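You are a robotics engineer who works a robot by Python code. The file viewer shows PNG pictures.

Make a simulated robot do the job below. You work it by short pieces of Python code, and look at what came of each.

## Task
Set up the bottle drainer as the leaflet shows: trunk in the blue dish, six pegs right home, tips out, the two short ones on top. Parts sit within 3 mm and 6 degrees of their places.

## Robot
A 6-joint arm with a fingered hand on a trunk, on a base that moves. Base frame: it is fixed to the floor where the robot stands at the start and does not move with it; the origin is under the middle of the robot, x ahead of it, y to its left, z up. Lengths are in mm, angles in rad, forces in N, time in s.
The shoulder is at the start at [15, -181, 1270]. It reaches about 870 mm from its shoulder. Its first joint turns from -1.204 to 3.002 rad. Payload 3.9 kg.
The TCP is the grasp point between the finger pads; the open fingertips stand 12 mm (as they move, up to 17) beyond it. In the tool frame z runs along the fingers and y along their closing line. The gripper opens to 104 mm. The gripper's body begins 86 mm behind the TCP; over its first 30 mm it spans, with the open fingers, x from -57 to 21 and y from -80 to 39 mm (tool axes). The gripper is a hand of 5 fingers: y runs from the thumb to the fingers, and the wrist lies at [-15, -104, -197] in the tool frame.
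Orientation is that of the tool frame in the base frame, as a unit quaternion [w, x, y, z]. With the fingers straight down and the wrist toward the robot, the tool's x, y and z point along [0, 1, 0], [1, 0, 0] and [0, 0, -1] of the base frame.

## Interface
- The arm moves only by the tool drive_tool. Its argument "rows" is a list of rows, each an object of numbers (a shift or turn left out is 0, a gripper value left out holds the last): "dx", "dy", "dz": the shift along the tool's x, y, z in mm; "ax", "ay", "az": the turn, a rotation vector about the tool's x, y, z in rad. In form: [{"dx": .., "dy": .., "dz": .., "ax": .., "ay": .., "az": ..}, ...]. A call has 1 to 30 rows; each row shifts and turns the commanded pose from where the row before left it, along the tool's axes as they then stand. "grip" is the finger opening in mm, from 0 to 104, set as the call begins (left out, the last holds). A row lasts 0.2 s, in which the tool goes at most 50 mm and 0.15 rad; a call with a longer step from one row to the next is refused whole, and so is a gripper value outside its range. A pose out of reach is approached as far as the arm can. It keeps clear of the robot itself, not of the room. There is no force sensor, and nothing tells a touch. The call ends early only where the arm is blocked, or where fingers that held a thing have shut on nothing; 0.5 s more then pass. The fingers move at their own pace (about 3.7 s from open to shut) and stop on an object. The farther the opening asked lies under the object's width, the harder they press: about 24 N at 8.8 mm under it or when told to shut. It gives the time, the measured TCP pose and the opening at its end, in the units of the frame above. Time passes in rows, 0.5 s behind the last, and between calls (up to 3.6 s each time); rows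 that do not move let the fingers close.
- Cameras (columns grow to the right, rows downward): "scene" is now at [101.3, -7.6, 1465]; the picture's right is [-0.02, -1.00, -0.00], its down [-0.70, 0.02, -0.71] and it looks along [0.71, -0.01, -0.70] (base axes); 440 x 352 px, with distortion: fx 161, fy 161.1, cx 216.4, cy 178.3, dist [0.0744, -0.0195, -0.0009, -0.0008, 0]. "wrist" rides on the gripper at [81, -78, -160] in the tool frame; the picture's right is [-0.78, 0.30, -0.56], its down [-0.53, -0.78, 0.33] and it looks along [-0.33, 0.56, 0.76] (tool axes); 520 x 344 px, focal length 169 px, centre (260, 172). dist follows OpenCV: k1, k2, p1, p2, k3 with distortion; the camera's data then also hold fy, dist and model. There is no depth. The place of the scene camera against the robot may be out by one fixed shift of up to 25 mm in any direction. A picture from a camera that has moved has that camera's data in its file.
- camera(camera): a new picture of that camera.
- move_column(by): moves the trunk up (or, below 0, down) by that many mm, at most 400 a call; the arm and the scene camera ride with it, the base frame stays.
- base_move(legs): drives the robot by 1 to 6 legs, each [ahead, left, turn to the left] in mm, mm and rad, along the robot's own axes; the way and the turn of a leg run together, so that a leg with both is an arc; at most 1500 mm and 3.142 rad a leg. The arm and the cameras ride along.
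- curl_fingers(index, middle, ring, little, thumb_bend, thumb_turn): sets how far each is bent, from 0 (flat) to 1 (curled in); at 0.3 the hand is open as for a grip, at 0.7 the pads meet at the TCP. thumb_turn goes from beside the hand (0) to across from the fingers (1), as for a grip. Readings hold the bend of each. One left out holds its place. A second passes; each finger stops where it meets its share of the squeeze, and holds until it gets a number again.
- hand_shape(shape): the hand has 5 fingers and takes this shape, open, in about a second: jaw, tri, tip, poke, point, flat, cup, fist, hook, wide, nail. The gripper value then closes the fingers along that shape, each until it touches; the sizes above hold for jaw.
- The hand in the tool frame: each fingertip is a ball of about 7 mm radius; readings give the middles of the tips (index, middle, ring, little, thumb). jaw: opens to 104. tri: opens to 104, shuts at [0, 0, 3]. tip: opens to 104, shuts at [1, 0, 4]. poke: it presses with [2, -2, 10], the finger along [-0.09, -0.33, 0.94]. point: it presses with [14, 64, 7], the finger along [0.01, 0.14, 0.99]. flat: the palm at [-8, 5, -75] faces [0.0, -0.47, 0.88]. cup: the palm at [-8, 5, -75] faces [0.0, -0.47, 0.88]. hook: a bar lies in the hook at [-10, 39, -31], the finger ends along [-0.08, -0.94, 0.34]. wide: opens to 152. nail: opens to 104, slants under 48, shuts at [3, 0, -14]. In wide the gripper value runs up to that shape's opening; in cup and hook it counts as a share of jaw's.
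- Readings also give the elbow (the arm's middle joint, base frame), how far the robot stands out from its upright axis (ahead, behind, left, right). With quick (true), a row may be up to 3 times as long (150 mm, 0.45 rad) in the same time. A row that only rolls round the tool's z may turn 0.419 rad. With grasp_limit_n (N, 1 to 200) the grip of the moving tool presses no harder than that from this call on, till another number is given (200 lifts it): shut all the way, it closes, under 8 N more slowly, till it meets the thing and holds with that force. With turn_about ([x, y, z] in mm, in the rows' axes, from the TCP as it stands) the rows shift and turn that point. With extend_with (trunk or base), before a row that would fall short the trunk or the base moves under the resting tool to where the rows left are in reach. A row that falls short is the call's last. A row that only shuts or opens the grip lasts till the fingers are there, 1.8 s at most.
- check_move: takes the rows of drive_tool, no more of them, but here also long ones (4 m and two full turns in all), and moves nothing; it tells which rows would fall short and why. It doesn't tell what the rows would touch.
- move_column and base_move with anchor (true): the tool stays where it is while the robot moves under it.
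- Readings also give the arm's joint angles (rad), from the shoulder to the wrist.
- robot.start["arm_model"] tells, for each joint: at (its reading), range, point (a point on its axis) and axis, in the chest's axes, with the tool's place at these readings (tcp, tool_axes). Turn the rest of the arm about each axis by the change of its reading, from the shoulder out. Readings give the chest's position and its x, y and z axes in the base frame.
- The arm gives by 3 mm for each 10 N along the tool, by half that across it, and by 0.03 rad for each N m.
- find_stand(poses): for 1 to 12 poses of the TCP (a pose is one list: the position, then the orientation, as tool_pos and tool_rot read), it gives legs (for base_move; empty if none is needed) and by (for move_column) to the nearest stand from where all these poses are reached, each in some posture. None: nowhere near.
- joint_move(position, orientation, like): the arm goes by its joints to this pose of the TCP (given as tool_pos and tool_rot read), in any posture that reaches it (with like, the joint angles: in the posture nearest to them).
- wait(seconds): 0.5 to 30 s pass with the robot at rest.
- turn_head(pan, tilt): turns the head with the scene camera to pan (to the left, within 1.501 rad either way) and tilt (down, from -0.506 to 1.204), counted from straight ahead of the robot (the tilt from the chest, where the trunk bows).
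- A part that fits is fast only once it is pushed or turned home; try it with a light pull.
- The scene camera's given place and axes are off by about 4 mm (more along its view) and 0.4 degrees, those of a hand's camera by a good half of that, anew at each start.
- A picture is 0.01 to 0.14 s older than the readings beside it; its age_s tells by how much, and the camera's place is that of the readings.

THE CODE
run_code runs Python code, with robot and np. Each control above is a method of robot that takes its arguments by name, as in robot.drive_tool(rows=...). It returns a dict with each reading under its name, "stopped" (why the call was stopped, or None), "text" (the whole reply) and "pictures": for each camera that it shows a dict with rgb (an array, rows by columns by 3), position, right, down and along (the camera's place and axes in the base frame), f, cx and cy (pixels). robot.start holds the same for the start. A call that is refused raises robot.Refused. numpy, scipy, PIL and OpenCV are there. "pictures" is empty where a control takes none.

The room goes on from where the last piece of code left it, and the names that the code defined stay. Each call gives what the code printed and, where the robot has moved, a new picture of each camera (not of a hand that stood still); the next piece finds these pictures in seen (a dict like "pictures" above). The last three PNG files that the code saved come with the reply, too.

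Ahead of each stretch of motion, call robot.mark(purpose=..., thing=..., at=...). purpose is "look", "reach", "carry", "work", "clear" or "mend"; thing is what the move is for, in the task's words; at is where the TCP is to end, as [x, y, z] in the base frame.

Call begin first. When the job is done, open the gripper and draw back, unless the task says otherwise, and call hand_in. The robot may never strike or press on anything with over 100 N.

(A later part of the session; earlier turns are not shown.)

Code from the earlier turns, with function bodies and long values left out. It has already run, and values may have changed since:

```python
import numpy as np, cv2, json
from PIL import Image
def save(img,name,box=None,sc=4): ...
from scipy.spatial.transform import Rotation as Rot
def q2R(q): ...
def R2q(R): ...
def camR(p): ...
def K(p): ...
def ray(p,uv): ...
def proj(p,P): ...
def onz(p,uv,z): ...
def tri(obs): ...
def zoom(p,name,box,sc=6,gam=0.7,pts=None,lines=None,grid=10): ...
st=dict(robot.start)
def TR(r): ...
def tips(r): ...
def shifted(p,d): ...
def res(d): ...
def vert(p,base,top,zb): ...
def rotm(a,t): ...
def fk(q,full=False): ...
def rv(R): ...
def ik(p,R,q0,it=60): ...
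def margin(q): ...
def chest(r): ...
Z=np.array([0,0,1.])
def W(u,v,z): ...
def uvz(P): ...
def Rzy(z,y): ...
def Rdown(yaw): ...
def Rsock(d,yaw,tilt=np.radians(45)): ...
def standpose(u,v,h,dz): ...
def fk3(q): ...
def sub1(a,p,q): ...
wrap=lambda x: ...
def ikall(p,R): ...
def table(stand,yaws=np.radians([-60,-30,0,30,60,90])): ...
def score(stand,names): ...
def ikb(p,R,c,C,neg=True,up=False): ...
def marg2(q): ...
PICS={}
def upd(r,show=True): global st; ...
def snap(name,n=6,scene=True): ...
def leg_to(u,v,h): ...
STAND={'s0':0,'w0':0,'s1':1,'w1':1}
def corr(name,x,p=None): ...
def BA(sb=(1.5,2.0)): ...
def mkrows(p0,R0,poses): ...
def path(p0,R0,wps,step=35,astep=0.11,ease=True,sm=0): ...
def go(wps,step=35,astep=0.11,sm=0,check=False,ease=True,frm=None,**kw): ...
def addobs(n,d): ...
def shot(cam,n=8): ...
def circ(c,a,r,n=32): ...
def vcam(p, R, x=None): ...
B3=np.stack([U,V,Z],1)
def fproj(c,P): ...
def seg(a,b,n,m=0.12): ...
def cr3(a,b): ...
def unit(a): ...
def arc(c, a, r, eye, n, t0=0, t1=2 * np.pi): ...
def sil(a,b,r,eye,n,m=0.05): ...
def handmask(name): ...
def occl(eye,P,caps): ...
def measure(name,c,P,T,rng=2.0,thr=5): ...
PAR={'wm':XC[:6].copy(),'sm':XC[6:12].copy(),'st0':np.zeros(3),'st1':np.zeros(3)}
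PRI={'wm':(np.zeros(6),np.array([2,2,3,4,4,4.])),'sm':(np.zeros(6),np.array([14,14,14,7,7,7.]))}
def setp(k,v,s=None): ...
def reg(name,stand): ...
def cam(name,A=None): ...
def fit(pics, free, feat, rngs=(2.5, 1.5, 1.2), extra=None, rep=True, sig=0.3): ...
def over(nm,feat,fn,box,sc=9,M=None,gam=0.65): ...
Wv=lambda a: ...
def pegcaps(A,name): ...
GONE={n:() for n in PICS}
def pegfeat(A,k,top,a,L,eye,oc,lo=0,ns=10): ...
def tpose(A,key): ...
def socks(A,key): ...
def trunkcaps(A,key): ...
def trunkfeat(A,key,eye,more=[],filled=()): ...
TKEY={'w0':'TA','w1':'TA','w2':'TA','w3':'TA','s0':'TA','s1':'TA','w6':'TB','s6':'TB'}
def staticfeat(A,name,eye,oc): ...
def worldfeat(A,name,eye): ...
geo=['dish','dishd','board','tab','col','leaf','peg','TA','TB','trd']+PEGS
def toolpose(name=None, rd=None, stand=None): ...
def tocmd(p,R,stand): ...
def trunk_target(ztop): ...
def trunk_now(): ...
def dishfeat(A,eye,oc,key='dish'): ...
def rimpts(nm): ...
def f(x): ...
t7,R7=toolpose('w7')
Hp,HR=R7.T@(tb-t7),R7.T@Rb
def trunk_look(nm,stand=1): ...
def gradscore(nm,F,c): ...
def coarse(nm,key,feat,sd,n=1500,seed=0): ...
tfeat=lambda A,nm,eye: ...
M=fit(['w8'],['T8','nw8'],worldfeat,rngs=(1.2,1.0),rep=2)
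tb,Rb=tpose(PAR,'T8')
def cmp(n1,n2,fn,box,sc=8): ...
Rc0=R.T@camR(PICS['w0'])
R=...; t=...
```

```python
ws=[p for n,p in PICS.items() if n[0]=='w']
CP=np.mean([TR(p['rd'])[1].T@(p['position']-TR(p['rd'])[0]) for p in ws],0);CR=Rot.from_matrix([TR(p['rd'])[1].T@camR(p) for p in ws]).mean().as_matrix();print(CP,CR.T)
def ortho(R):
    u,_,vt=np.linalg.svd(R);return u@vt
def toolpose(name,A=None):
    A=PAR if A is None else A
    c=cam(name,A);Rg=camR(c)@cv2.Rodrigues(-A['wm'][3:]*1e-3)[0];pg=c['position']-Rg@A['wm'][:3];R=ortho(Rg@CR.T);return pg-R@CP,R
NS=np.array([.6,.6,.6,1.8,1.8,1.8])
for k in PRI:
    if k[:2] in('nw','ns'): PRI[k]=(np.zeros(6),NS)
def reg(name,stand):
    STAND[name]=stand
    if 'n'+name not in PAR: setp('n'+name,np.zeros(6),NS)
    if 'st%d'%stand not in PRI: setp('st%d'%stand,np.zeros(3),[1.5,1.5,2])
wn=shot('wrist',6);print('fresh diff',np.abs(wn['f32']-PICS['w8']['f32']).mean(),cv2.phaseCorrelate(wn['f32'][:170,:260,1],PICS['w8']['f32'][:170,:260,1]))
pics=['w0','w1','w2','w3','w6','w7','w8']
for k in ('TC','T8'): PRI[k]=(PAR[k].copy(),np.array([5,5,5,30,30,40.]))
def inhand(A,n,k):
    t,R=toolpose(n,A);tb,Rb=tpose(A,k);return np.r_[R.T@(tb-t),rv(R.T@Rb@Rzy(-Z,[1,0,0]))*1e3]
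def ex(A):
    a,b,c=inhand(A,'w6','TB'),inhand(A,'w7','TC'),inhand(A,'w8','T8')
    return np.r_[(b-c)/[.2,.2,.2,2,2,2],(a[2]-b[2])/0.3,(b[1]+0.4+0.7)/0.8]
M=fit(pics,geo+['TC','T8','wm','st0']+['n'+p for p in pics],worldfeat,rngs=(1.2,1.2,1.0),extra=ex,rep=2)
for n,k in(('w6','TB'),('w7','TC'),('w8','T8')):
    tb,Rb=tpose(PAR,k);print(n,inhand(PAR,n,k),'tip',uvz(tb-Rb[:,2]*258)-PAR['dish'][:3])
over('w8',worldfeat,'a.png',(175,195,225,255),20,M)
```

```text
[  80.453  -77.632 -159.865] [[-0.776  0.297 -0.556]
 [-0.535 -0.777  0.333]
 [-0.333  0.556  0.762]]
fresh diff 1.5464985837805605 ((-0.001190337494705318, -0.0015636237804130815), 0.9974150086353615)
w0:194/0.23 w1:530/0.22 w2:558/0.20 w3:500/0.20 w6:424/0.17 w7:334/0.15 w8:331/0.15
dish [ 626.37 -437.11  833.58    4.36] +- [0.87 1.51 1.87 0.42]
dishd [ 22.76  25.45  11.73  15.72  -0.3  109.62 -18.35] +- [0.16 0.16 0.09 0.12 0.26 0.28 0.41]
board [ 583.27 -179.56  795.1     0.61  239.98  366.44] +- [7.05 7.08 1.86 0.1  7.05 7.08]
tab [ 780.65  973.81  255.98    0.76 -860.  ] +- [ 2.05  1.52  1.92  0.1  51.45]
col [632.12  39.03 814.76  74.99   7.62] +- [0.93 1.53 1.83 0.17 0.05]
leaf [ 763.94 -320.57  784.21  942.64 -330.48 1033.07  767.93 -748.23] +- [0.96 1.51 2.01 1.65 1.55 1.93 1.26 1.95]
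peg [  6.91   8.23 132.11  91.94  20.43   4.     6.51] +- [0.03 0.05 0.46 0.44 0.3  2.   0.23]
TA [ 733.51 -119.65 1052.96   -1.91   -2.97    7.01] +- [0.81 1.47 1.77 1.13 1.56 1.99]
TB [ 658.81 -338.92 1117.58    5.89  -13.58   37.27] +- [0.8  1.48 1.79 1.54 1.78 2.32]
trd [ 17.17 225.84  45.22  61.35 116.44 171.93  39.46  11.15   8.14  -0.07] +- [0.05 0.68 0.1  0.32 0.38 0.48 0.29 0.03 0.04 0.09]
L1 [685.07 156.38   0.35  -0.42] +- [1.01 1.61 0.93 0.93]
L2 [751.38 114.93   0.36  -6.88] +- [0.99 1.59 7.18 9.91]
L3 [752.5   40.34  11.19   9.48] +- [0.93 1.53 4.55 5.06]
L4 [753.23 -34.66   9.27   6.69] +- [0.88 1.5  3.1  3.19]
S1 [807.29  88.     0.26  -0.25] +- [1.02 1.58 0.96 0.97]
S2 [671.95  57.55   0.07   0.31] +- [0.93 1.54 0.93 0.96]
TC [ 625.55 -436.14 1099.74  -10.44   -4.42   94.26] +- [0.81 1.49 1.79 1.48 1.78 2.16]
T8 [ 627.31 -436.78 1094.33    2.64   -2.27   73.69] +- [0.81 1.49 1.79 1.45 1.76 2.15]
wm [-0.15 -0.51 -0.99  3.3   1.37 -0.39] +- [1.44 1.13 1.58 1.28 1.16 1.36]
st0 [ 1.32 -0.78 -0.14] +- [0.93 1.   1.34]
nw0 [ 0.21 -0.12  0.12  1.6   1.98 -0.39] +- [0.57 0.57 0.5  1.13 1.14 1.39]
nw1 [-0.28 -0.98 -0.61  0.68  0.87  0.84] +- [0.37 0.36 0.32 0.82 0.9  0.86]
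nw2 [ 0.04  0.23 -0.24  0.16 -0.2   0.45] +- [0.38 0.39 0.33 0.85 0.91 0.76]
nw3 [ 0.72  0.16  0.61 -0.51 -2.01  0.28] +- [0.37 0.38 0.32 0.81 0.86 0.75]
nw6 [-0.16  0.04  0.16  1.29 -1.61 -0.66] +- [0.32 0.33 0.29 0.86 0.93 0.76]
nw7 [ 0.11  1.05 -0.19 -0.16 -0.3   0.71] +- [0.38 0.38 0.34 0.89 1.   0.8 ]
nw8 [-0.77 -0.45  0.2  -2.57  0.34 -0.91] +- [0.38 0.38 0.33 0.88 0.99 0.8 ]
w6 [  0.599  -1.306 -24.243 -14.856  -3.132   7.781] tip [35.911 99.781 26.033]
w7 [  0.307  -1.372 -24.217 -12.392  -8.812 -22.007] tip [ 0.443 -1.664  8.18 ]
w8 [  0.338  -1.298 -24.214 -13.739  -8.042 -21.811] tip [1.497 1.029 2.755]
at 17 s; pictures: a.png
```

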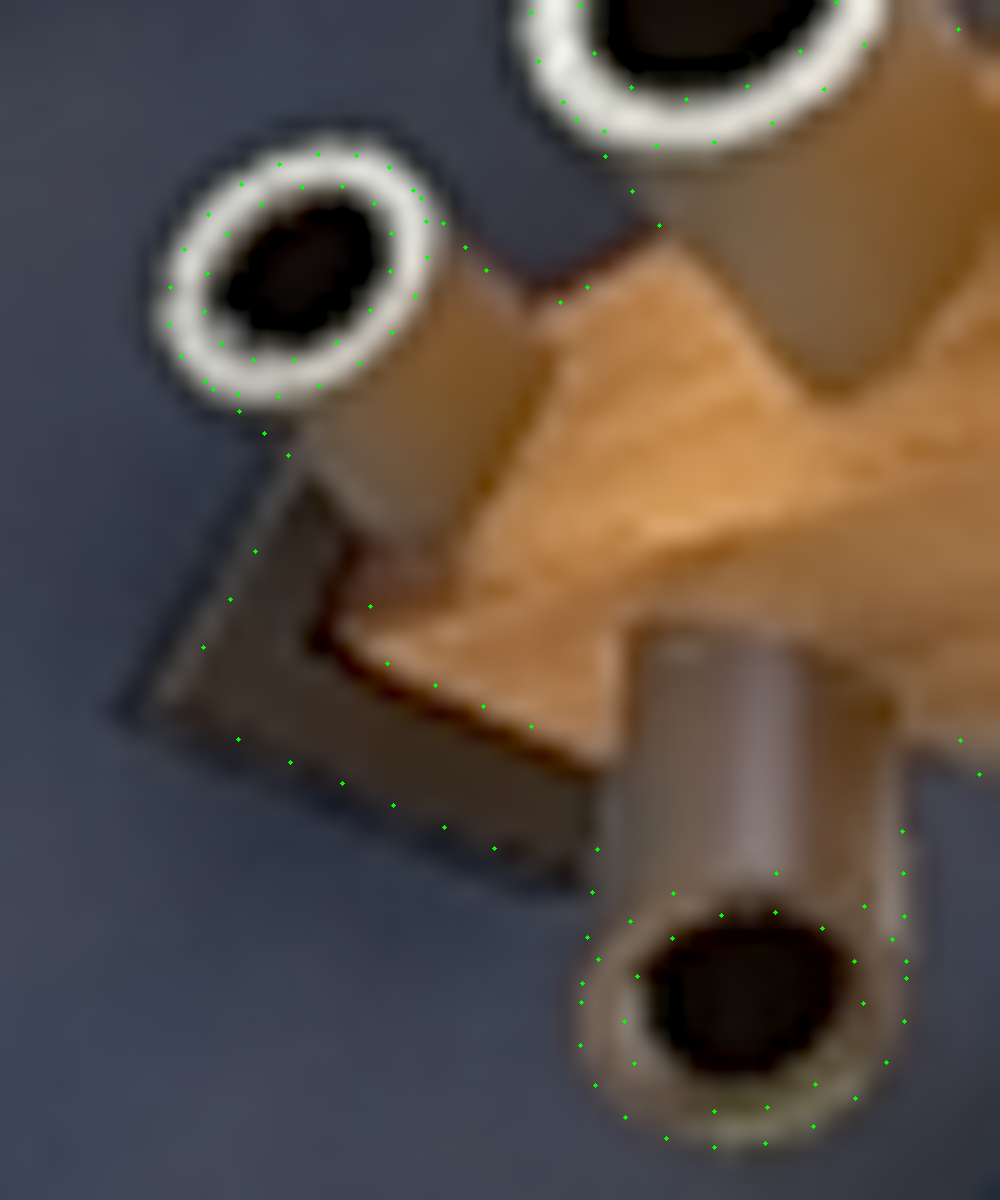

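```python
def gov(nm,wps,**kw):
    # move from the visually fitted pose of picture nm
    p0,R0=toolpose(nm);k={a:kw.pop(a) for a in('step','astep','ease','sm') if a in kw}
    rows=mkrows(p0,R0,path(p0,R0,wps,**k));return upd(robot.drive_tool(rows=rows,**kw))
def sethand(n,k):
    global Hp,HR
    t,R=toolpose(n);tb,Rb=tpose(PAR,k);Hp,HR=R.T@(tb-t),R.T@Rb
def trunk_look(nm,stand=1,co=False):
    snap(nm);n='w'+nm;reg(n,stand);reg('s'+nm,stand);key='T'+nm;t,R=toolpose(n)
    setp(key,np.r_[uvz(t+R@Hp),rv(B3.T@R@HR)*1e3],[3,3,3,20,20,30]);TKEY[n]=TKEY['s'+nm]=key;GONE[n]=()
    if co: coarse(n,key,tfeat,[1.5,1.5,3,10,10,15],1200)
    M=fit([n],[key,'n'+n],worldfeat,rngs=(1.5,1.2,1.0),rep=2)
    tb,Rb=tpose(PAR,key);print('in hand',inhand(PAR,n,key),st['fingertips']);print('tip',uvz(tb-Rb[:,2]*258)-PAR['dish'][:3],'tcp',uvz(toolpose(n)[0]))
    over(n,worldfeat,'a.png',(160,165,285,265),10,M)
sethand('w8','T8');PAR['dish'][3]=4.1
tg=trunk_target(1091.5);print(uvz(tg[0]));gov('w8',[tg],step=2,ease=False)
trunk_look('9')
```

```text
[ 627.342 -437.21  1067.269]
t 17.7 stop None tcp uvz [ 627.203 -437.324 1066.4  ] gap 27.7 q [0.682, 0.887, 0.0, 1.189, 0.878, -1.368, -0.237] base [24.1, 110.4, 0.305]
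w9:334/0.18
T9 [ 626.56 -437.62 1091.77   -2.69   -3.     68.56] +- [0.32 0.26 0.43 1.22 1.39 1.63]
nw9 [-0.45  0.03  1.37  0.9  -1.57  4.79] +- [0.23 0.21 0.19 0.51 0.72 0.35]
in hand [  0.602  -1.499 -24.209 -15.087 -14.683 -19.145] [[7.7, 22.3, 3.7], [-8.7, 22.2, 3.9], [-25.6, -4.4, -65.7], [-36.6, -6.1, -69.0], [-1.5, -23.0, 2.4]]
tip [ 0.978 -1.178  0.194] tcp [ 627.771 -437.88  1067.536]
at 18 s; pictures: scene, wrist, a.png
```

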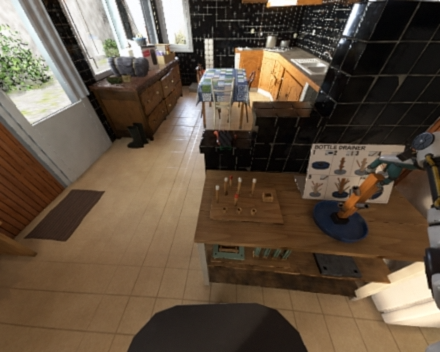

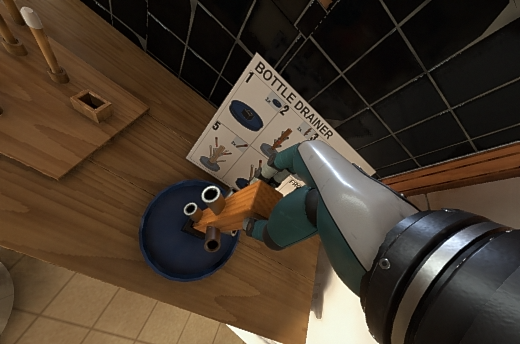

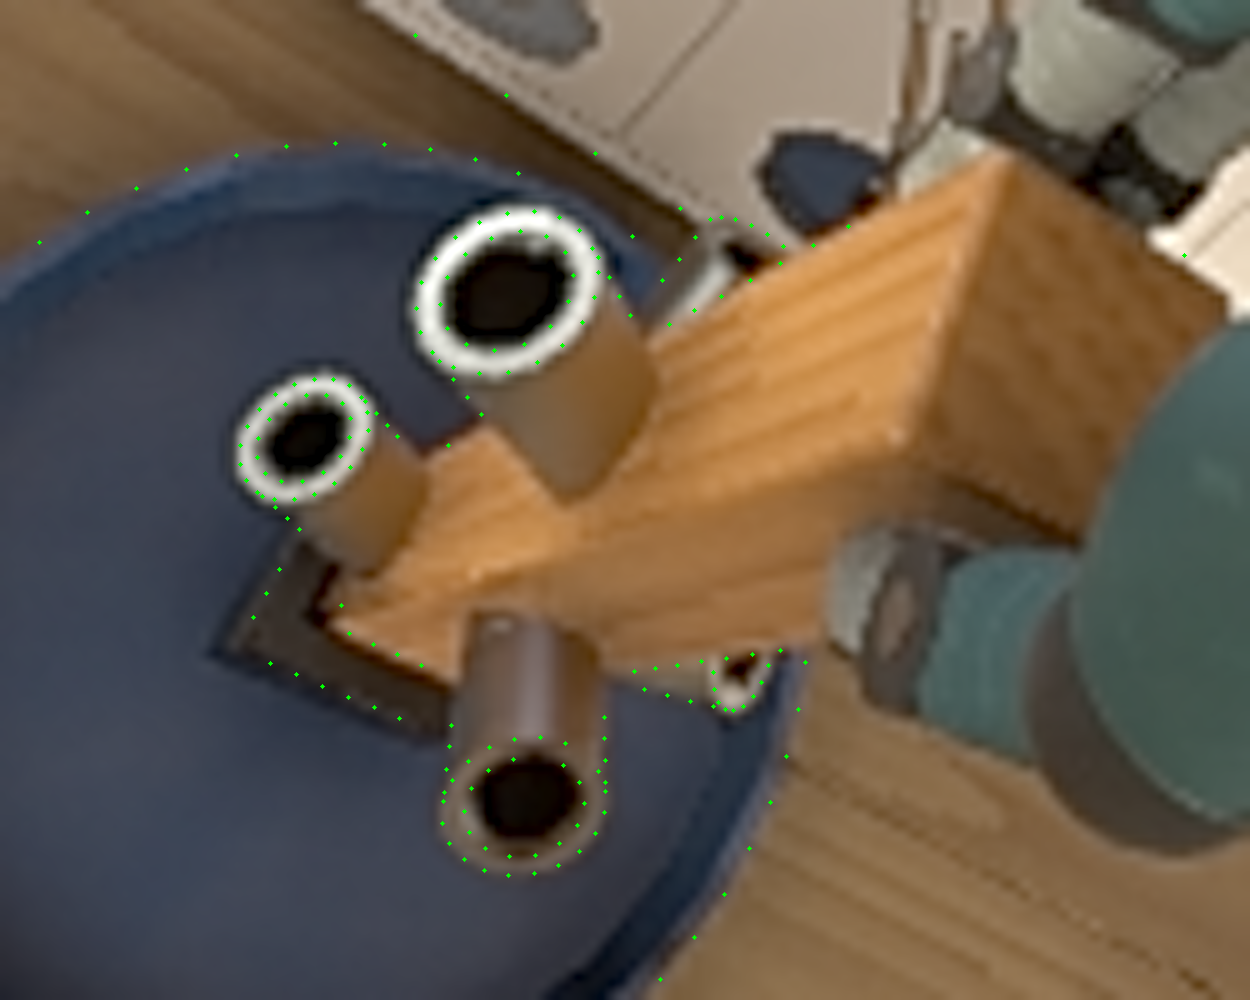

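```python
t,R=toolpose('w9');tg=t+Wv([-0.4,0.4,-7]);print(uvz(tg))
gov('w9',[(tg,R)],step=2.5,ease=False)
trunk_look('10',co=True)
```

```text
[ 627.371 -437.48  1060.536]
t 18.7 stop None tcp uvz [ 627.147 -436.598 1060.7  ] gap 27.7 q [0.665, 0.888, 0.0, 1.19, 0.885, -1.353, -0.237] base [24.1, 110.4, 0.305]
w10:325/0.19
T10 [ 625.25 -436.54 1085.18   -0.12   -2.55   43.83] +- [0.33 0.27 0.46 1.23 1.42 1.68]
nw10 [-0.11  0.01  0.62  2.59  0.88 -0.48] +- [0.23 0.21 0.2  0.52 0.76 0.38]
in hand [  0.949  -1.656 -24.32  -15.722 -13.334  -0.247] [[7.7, 22.3, 3.7], [-8.7, 22.2, 3.9], [-25.6, -4.4, -65.7], [-36.6, -6.1, -69.0], [0.4, -22.9, 3.3]]
tip [-0.465  0.552 -6.393] tcp [ 626.611 -437.113 1060.831]
at 19 s; pictures: scene, wrist, a.png
```

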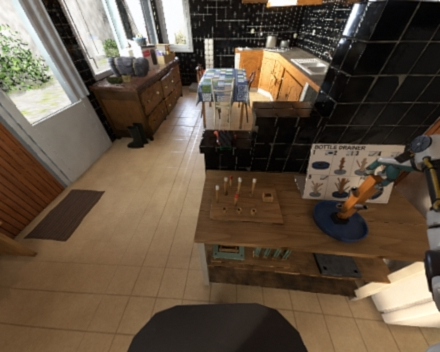

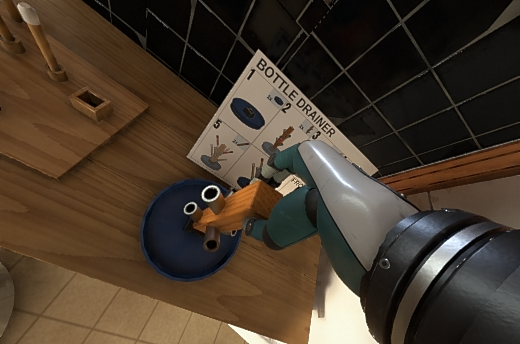

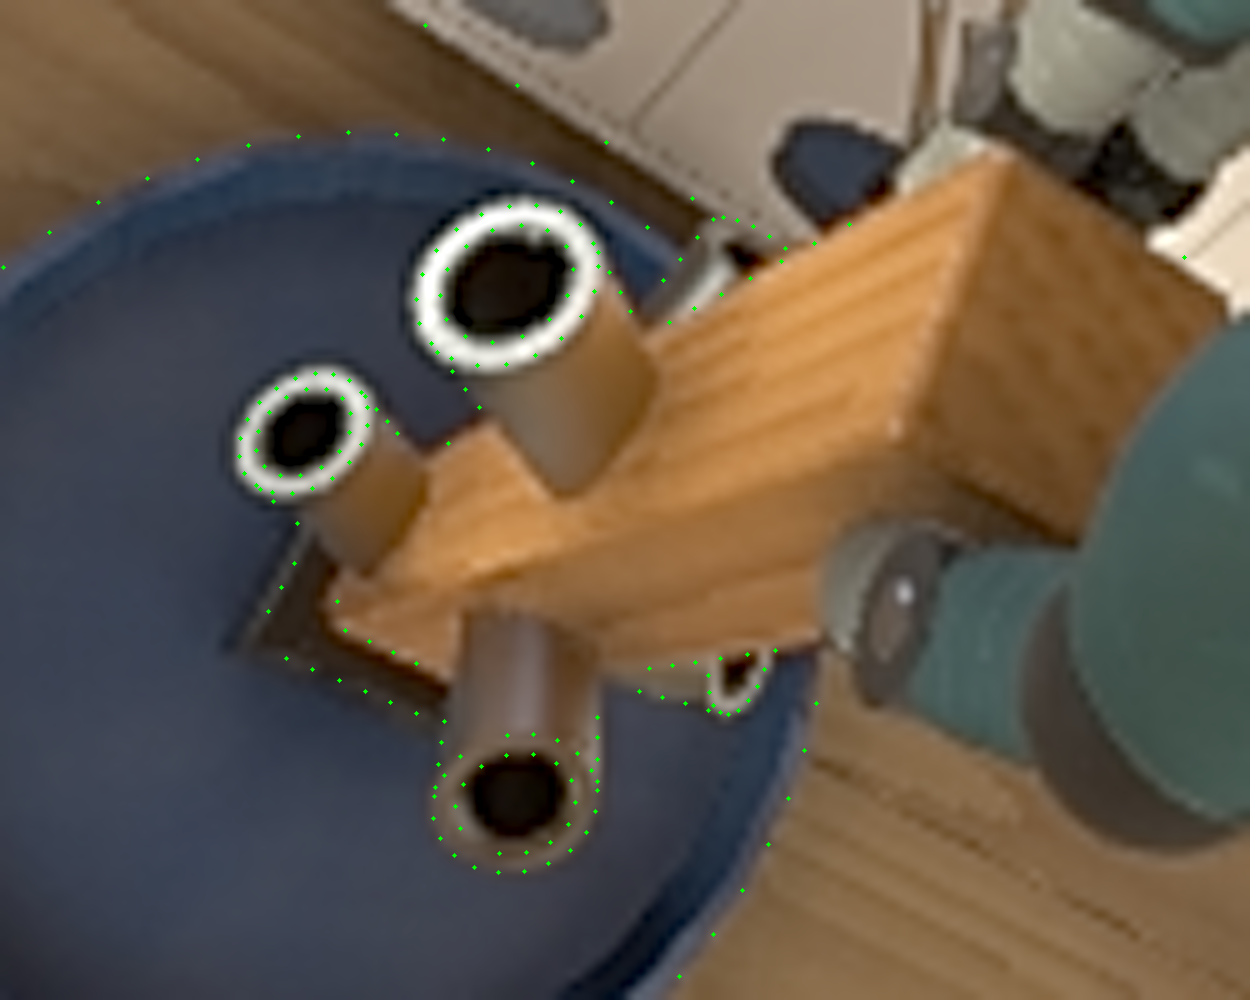

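```python
t,R=toolpose('w10');tg=t+Wv([0.6,-0.2,-31]);print(uvz(tg))
robot.mark(purpose='work',thing='trunk',at=[float(x) for x in tg])
gov('w10',[(tg,R)],step=5)
trunk_look('11',co=True)
zoom(PICS['s11'],'b.png',(305,160,385,245),12)
```

```text
[ 627.211 -437.313 1029.831]
t 20.7 stop None tcp uvz [ 627.083 -437.912 1037.   ] gap 27.9 q [0.641, 0.867, 0.0, 1.15, 0.88, -1.295, -0.267] base [24.0, 110.4, 0.305]
w11:300/0.20
T11 [ 625.33 -437.41 1060.19    2.32   -2.04   47.58] +- [0.32 0.25 0.45 1.17 1.44 1.67]
nw11 [-0.26 -1.39 -0.62  2.57  2.89 -1.68] +- [0.23 0.19 0.21 0.51 0.8  0.39]
in hand [  1.059  -1.918 -25.477 -13.456 -11.4    -2.997] [[7.7, 22.3, 3.7], [-8.7, 22.2, 3.9], [-25.6, -4.4, -65.7], [-36.6, -6.1, -69.0], [0.4, -22.9, 3.3]]
tip [ -0.531   0.315 -31.388] tcp [ 626.988 -438.044 1034.676]
at 21 s; pictures: scene, wrist, a.png, b.png
```

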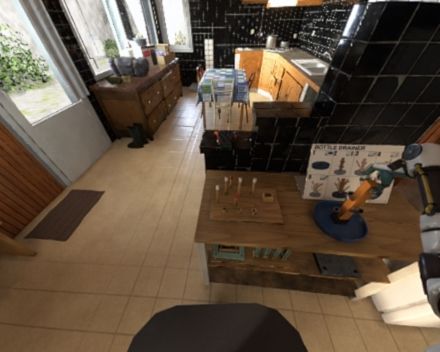

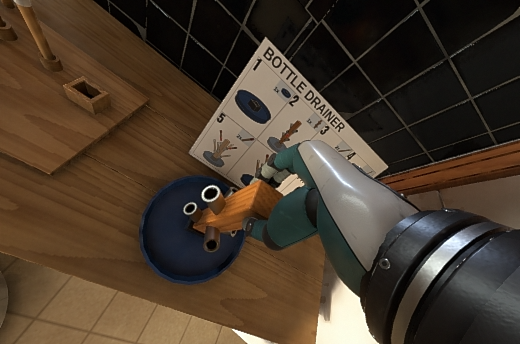

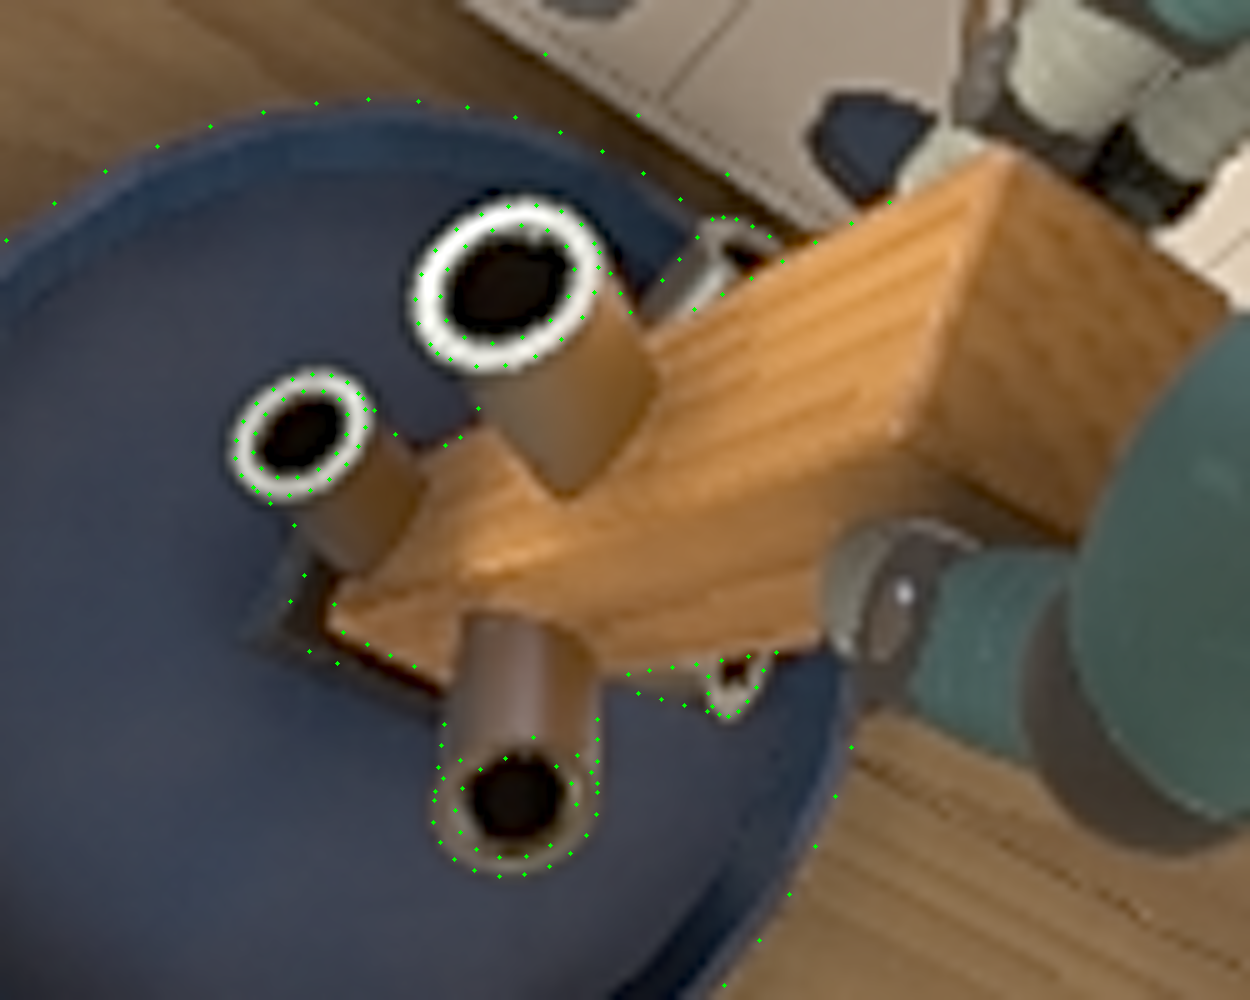

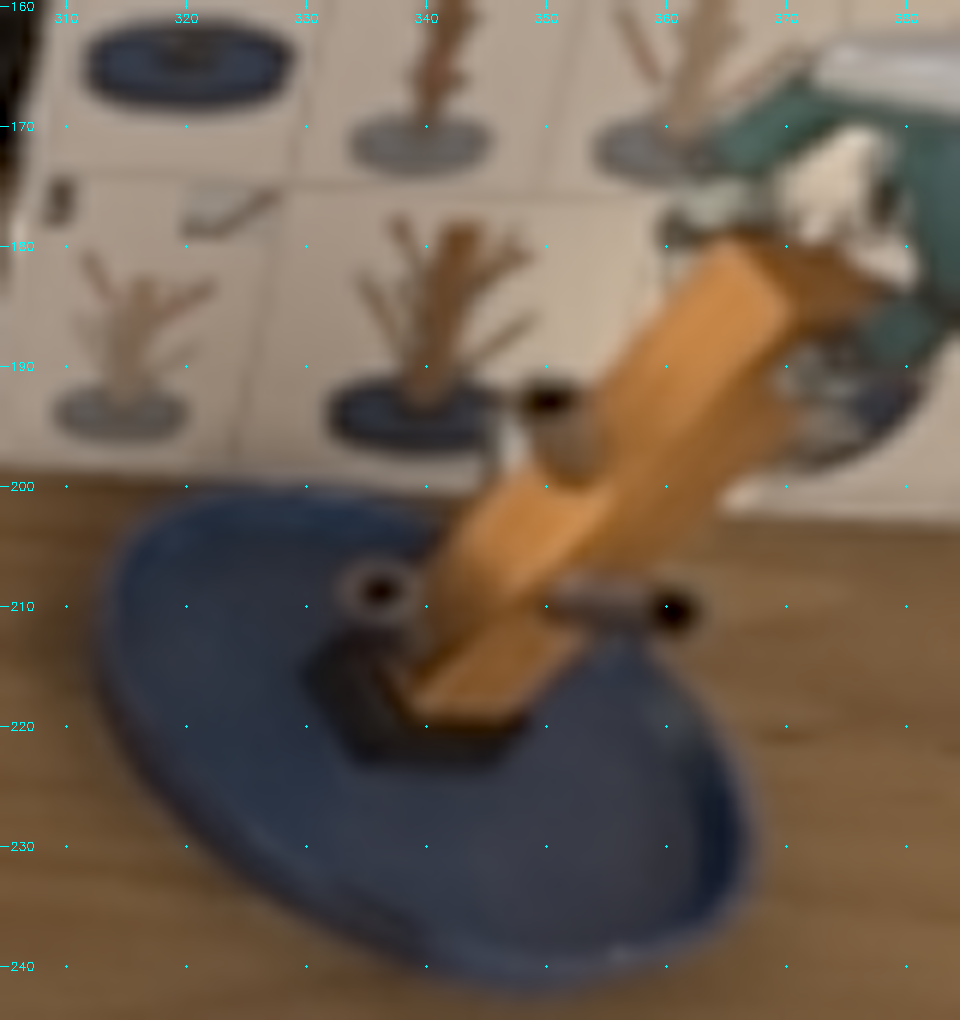

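```python
upd(robot.drive_tool(rows=[{'dz':2},{'dz':2}]))
sethand('w11','T11');trunk_look('12',co=True)
```

```text
t 21.6 stop None tcp uvz [ 627.181 -437.931 1036.6  ] gap 28.6 q [0.644, 0.864, 0.0, 1.143, 0.874, -1.293, -0.272] base [24.0, 110.4, 0.305]
w12:302/0.21
T12 [ 625.54 -437.2  1060.29    2.07   -0.91   48.98] +- [0.32 0.25 0.44 1.19 1.45 1.71]
nw12 [ 0.88 -0.96  0.42  4.63  0.05 -1.72] +- [0.23 0.2  0.21 0.52 0.83 0.39]
in hand [  1.08   -1.778 -25.905  -9.786 -10.461  -4.926] [[7.7, 22.3, 3.7], [-9.0, 21.4, 2.6], [-25.6, -4.4, -65.7], [-36.6, -6.1, -69.0], [0.4, -22.9, 3.3]]
tip [ -0.609   0.446 -31.288] tcp [ 627.122 -437.892 1034.355]
at 22 s; pictures: scene, wrist, a.png
```

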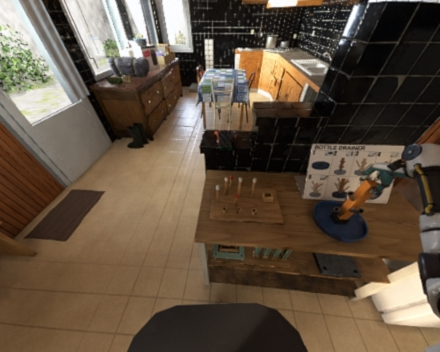

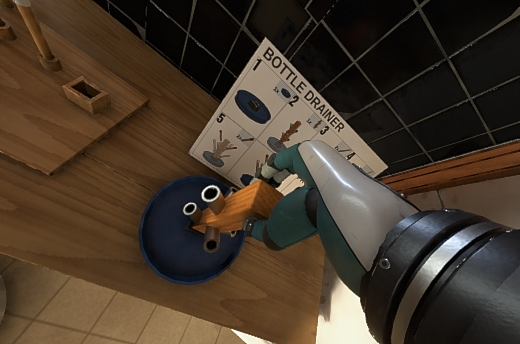

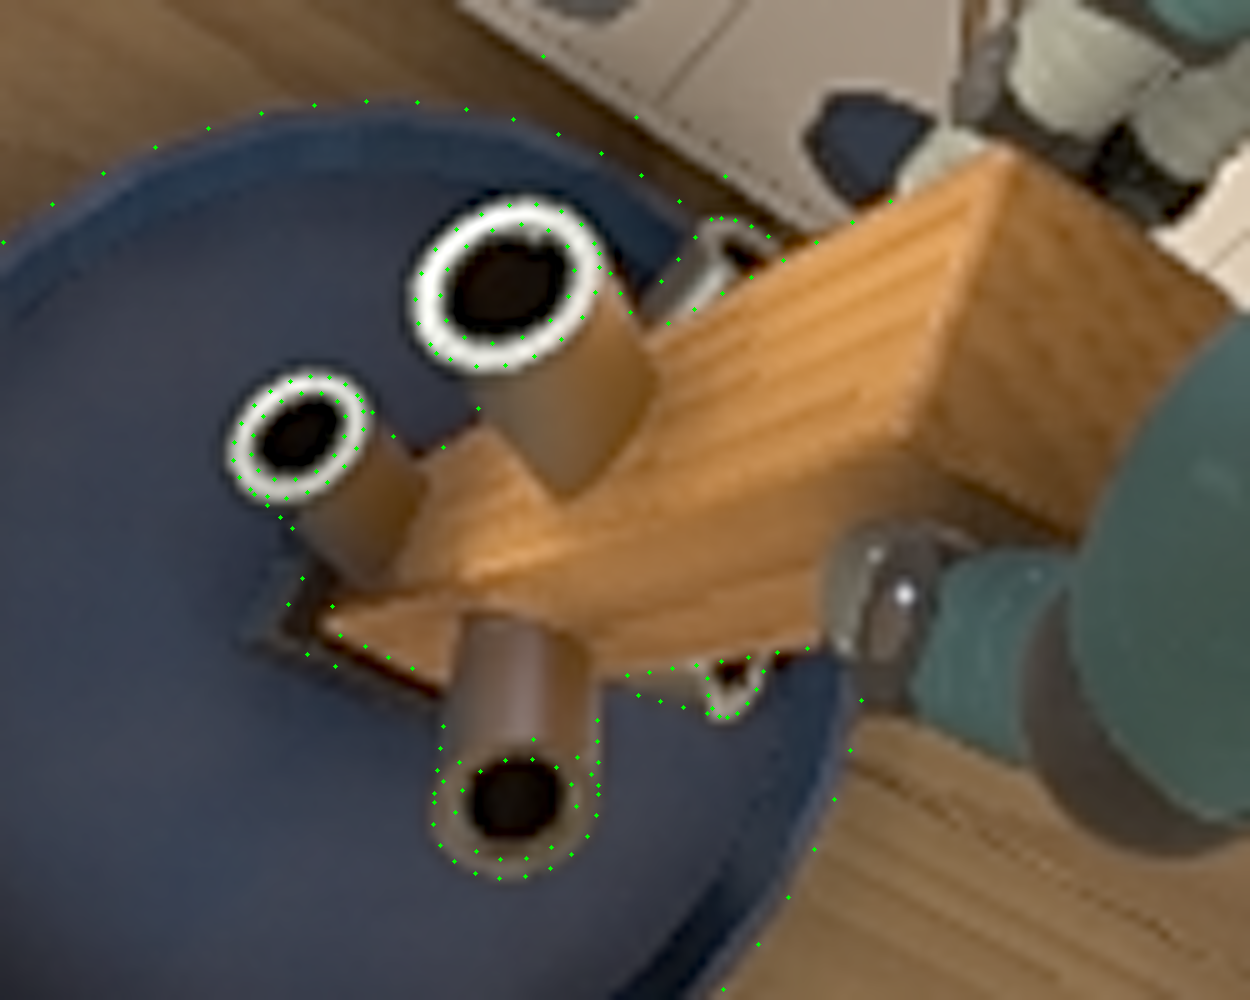

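```python
upd(robot.drive_tool(rows=[{'dz':-3},{'dz':-3}]))
sethand('w12','T12');trunk_look('13',co=True)
```

```text
t 22.2 stop None tcp uvz [ 627.495 -437.893 1037.   ] gap 28.6 q [0.644, 0.864, 0.0, 1.15, 0.874, -1.3, -0.267] base [24.1, 110.4, 0.305]
w13:303/0.22
T13 [ 625.75 -437.68 1060.1     3.55   -0.79   48.66] +- [0.33 0.25 0.46 1.18 1.47 1.67]
nw13 [-0.89 -0.84 -0.26  3.62  3.18 -1.84] +- [0.23 0.2  0.21 0.51 0.83 0.39]
in hand [  1.003  -2.001 -25.386 -16.321  -9.4    -3.748] [[7.7, 22.3, 3.7], [-9.0, 21.4, 2.6], [-25.6, -4.4, -65.7], [-36.6, -6.1, -69.0], [0.4, -22.9, 3.3]]
tip [ -0.439   0.356 -31.478] tcp [ 627.389 -438.278 1034.671]
at 22 s; pictures: scene, wrist, a.png
```

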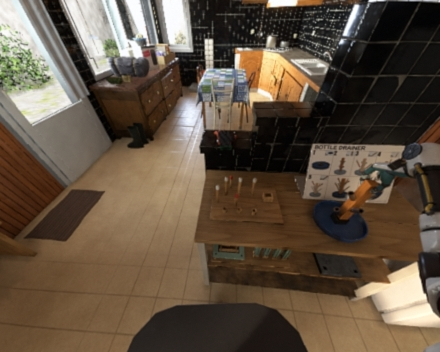

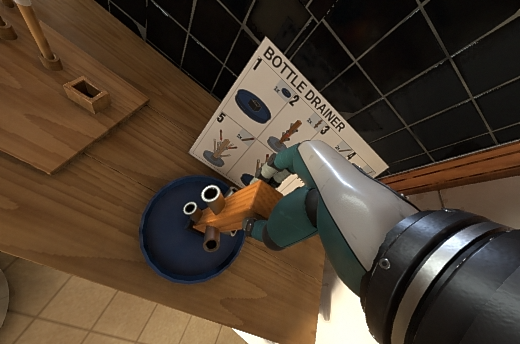

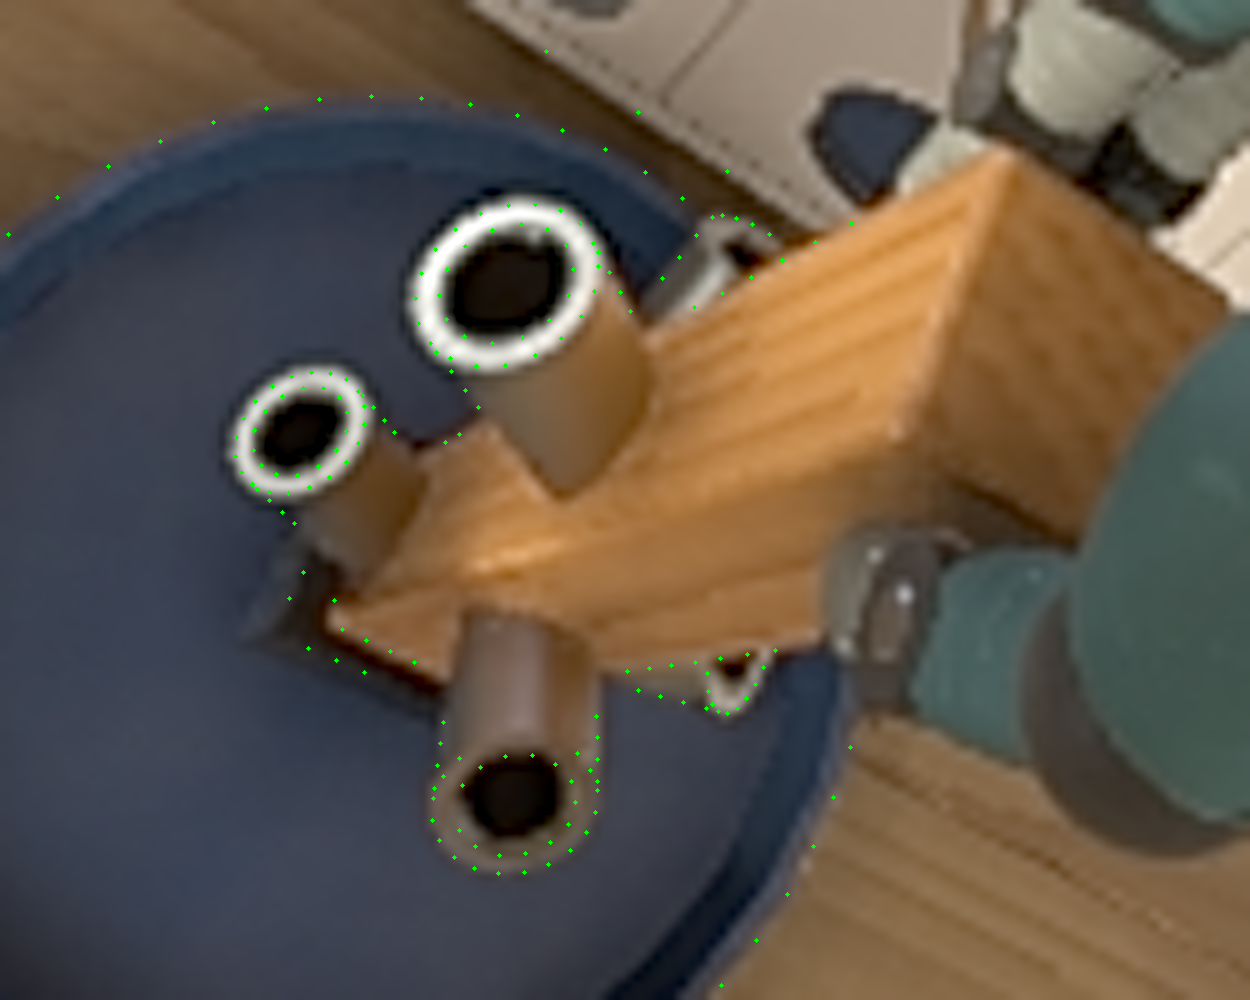

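```python
upd(robot.drive_tool(rows=[{'dz':-3},{'dz':-3}]))
sethand('w13','T13');trunk_look('14',co=True)
cmp('w13','w14','b.png',(120,120,290,295),7)
```

```text
t 23.2 stop None tcp uvz [ 628.341 -437.249 1036.3  ] gap 28.5 q [0.644, 0.867, 0.0, 1.159, 0.874, -1.309, -0.26] base [24.1, 110.4, 0.305]
w14:305/0.23
T14 [ 626.18 -437.17 1060.55    2.23    1.85   46.59] +- [0.33 0.26 0.46 1.2  1.44 1.71]
nw14 [ 0.53 -0.88 -0.75  5.34  1.97  0.24] +- [0.23 0.2  0.21 0.53 0.81 0.41]
in hand [  0.968  -1.841 -24.749 -17.505 -10.999  -1.995] [[7.7, 22.3, 3.7], [-9.0, 21.4, 2.6], [-25.6, -4.4, -65.7], [-36.6, -6.1, -69.0], [0.4, -22.9, 3.3]]
tip [ -0.686   0.507 -31.027] tcp [ 627.568 -437.747 1035.757]
at 23 s; pictures: scene, wrist, a.png, b.png
```

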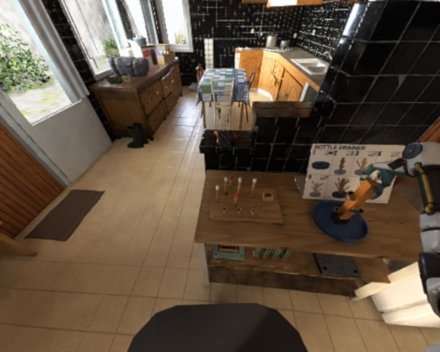

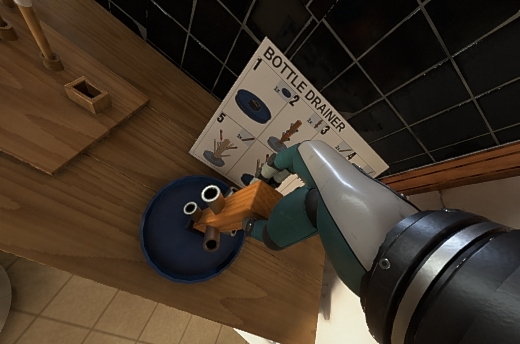

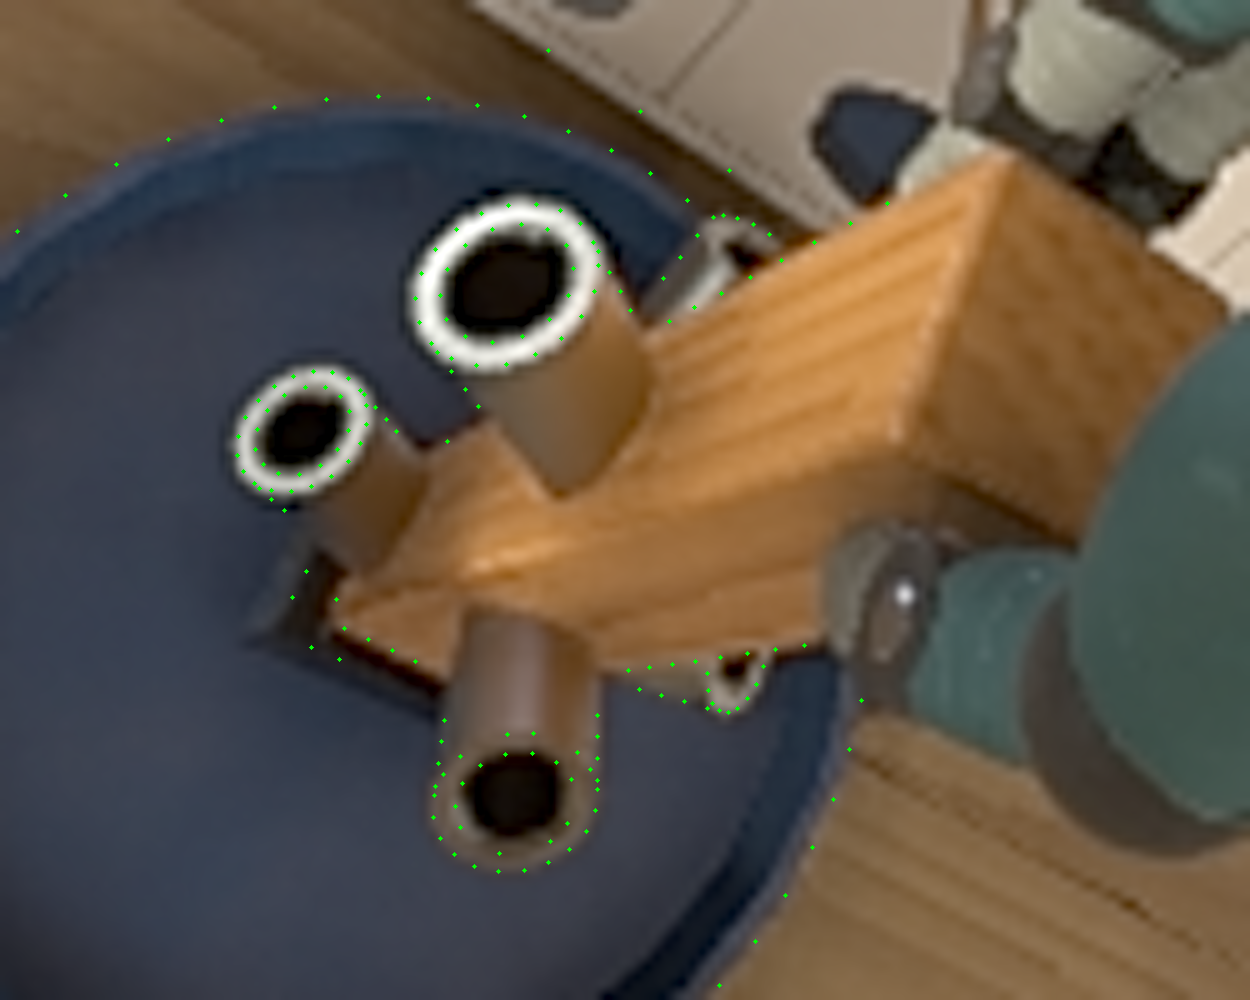

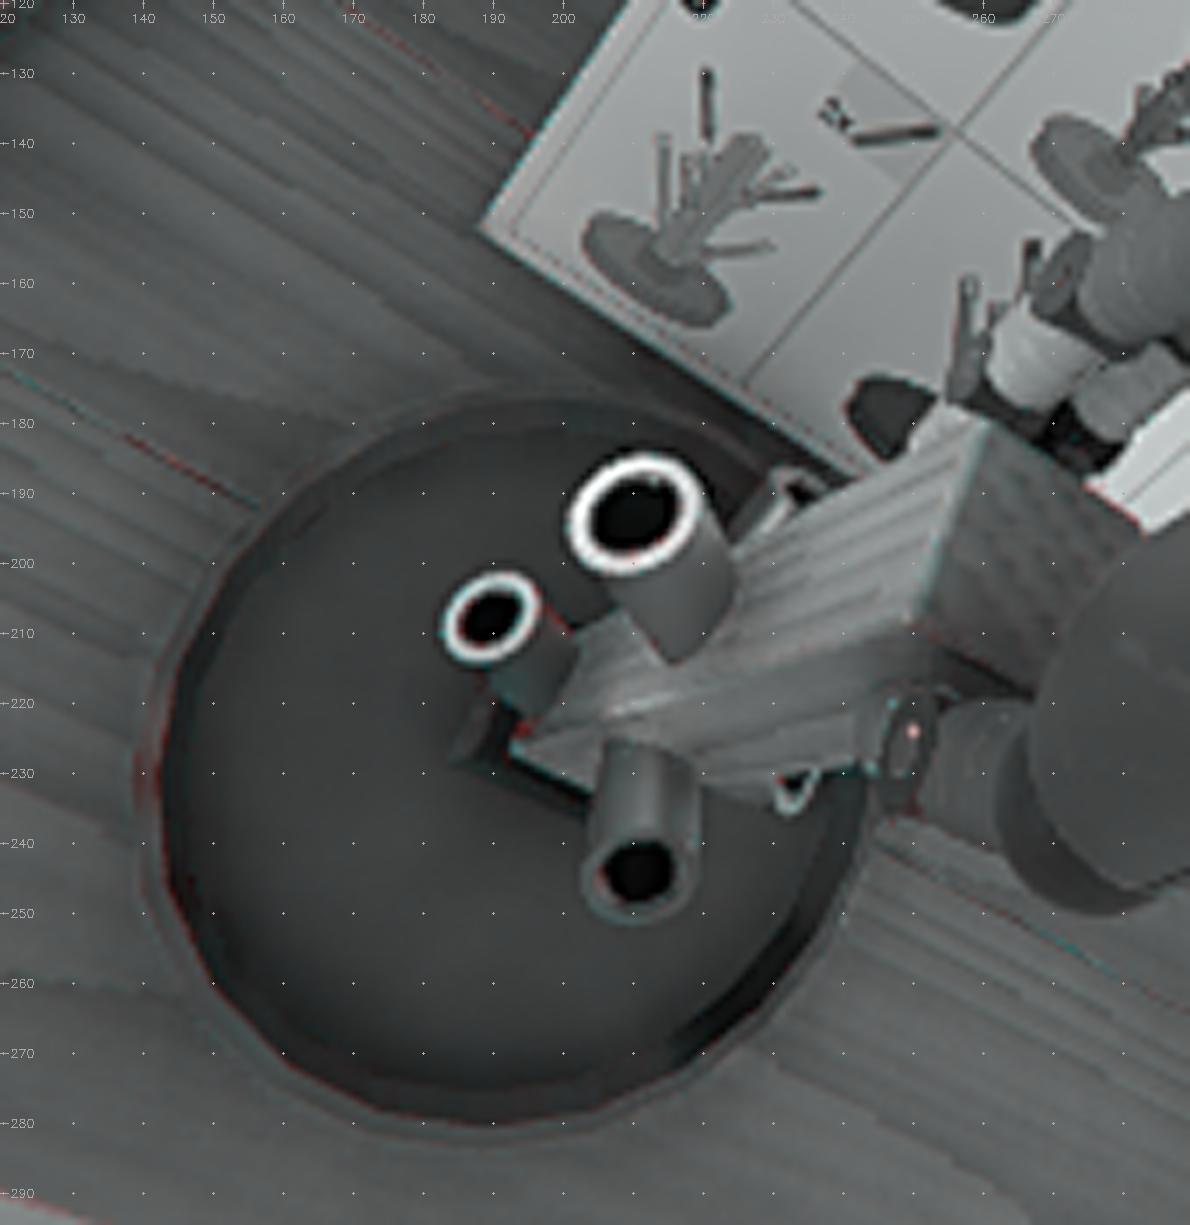

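```python
upd(robot.drive_tool(rows=[{'dz':-2.2}]))
sethand('w14','T14');trunk_look('15',co=True)
cmp('s13','s15','b.png',(300,150,400,250),10)
```

```text
t 23.6 stop None tcp uvz [ 628.713 -437.427 1038.6  ] gap 28.5 q [0.651, 0.866, 0.0, 1.155, 0.873, -1.314, -0.262] base [24.0, 110.4, 0.305]
w15:300/0.22
T15 [ 626.59 -437.41 1062.48    3.56    3.73   46.92] +- [0.32 0.25 0.45 1.19 1.46 1.72]
nw15 [ 0.1  -1.28 -0.29  4.29  2.29 -0.71] +- [0.23 0.19 0.21 0.51 0.81 0.39]
in hand [  0.975  -1.824 -24.767 -15.091  -8.995  -3.017] [[7.7, 22.3, 3.7], [-8.8, 22.1, 4.8], [-25.6, -4.4, -65.7], [-36.6, -6.1, -69.0], [0.4, -22.9, 3.3]]
tip [ -0.769   0.598 -29.088] tcp [ 627.974 -438.01  1037.677]
at 24 s; pictures: scene, wrist, a.png, b.png
```

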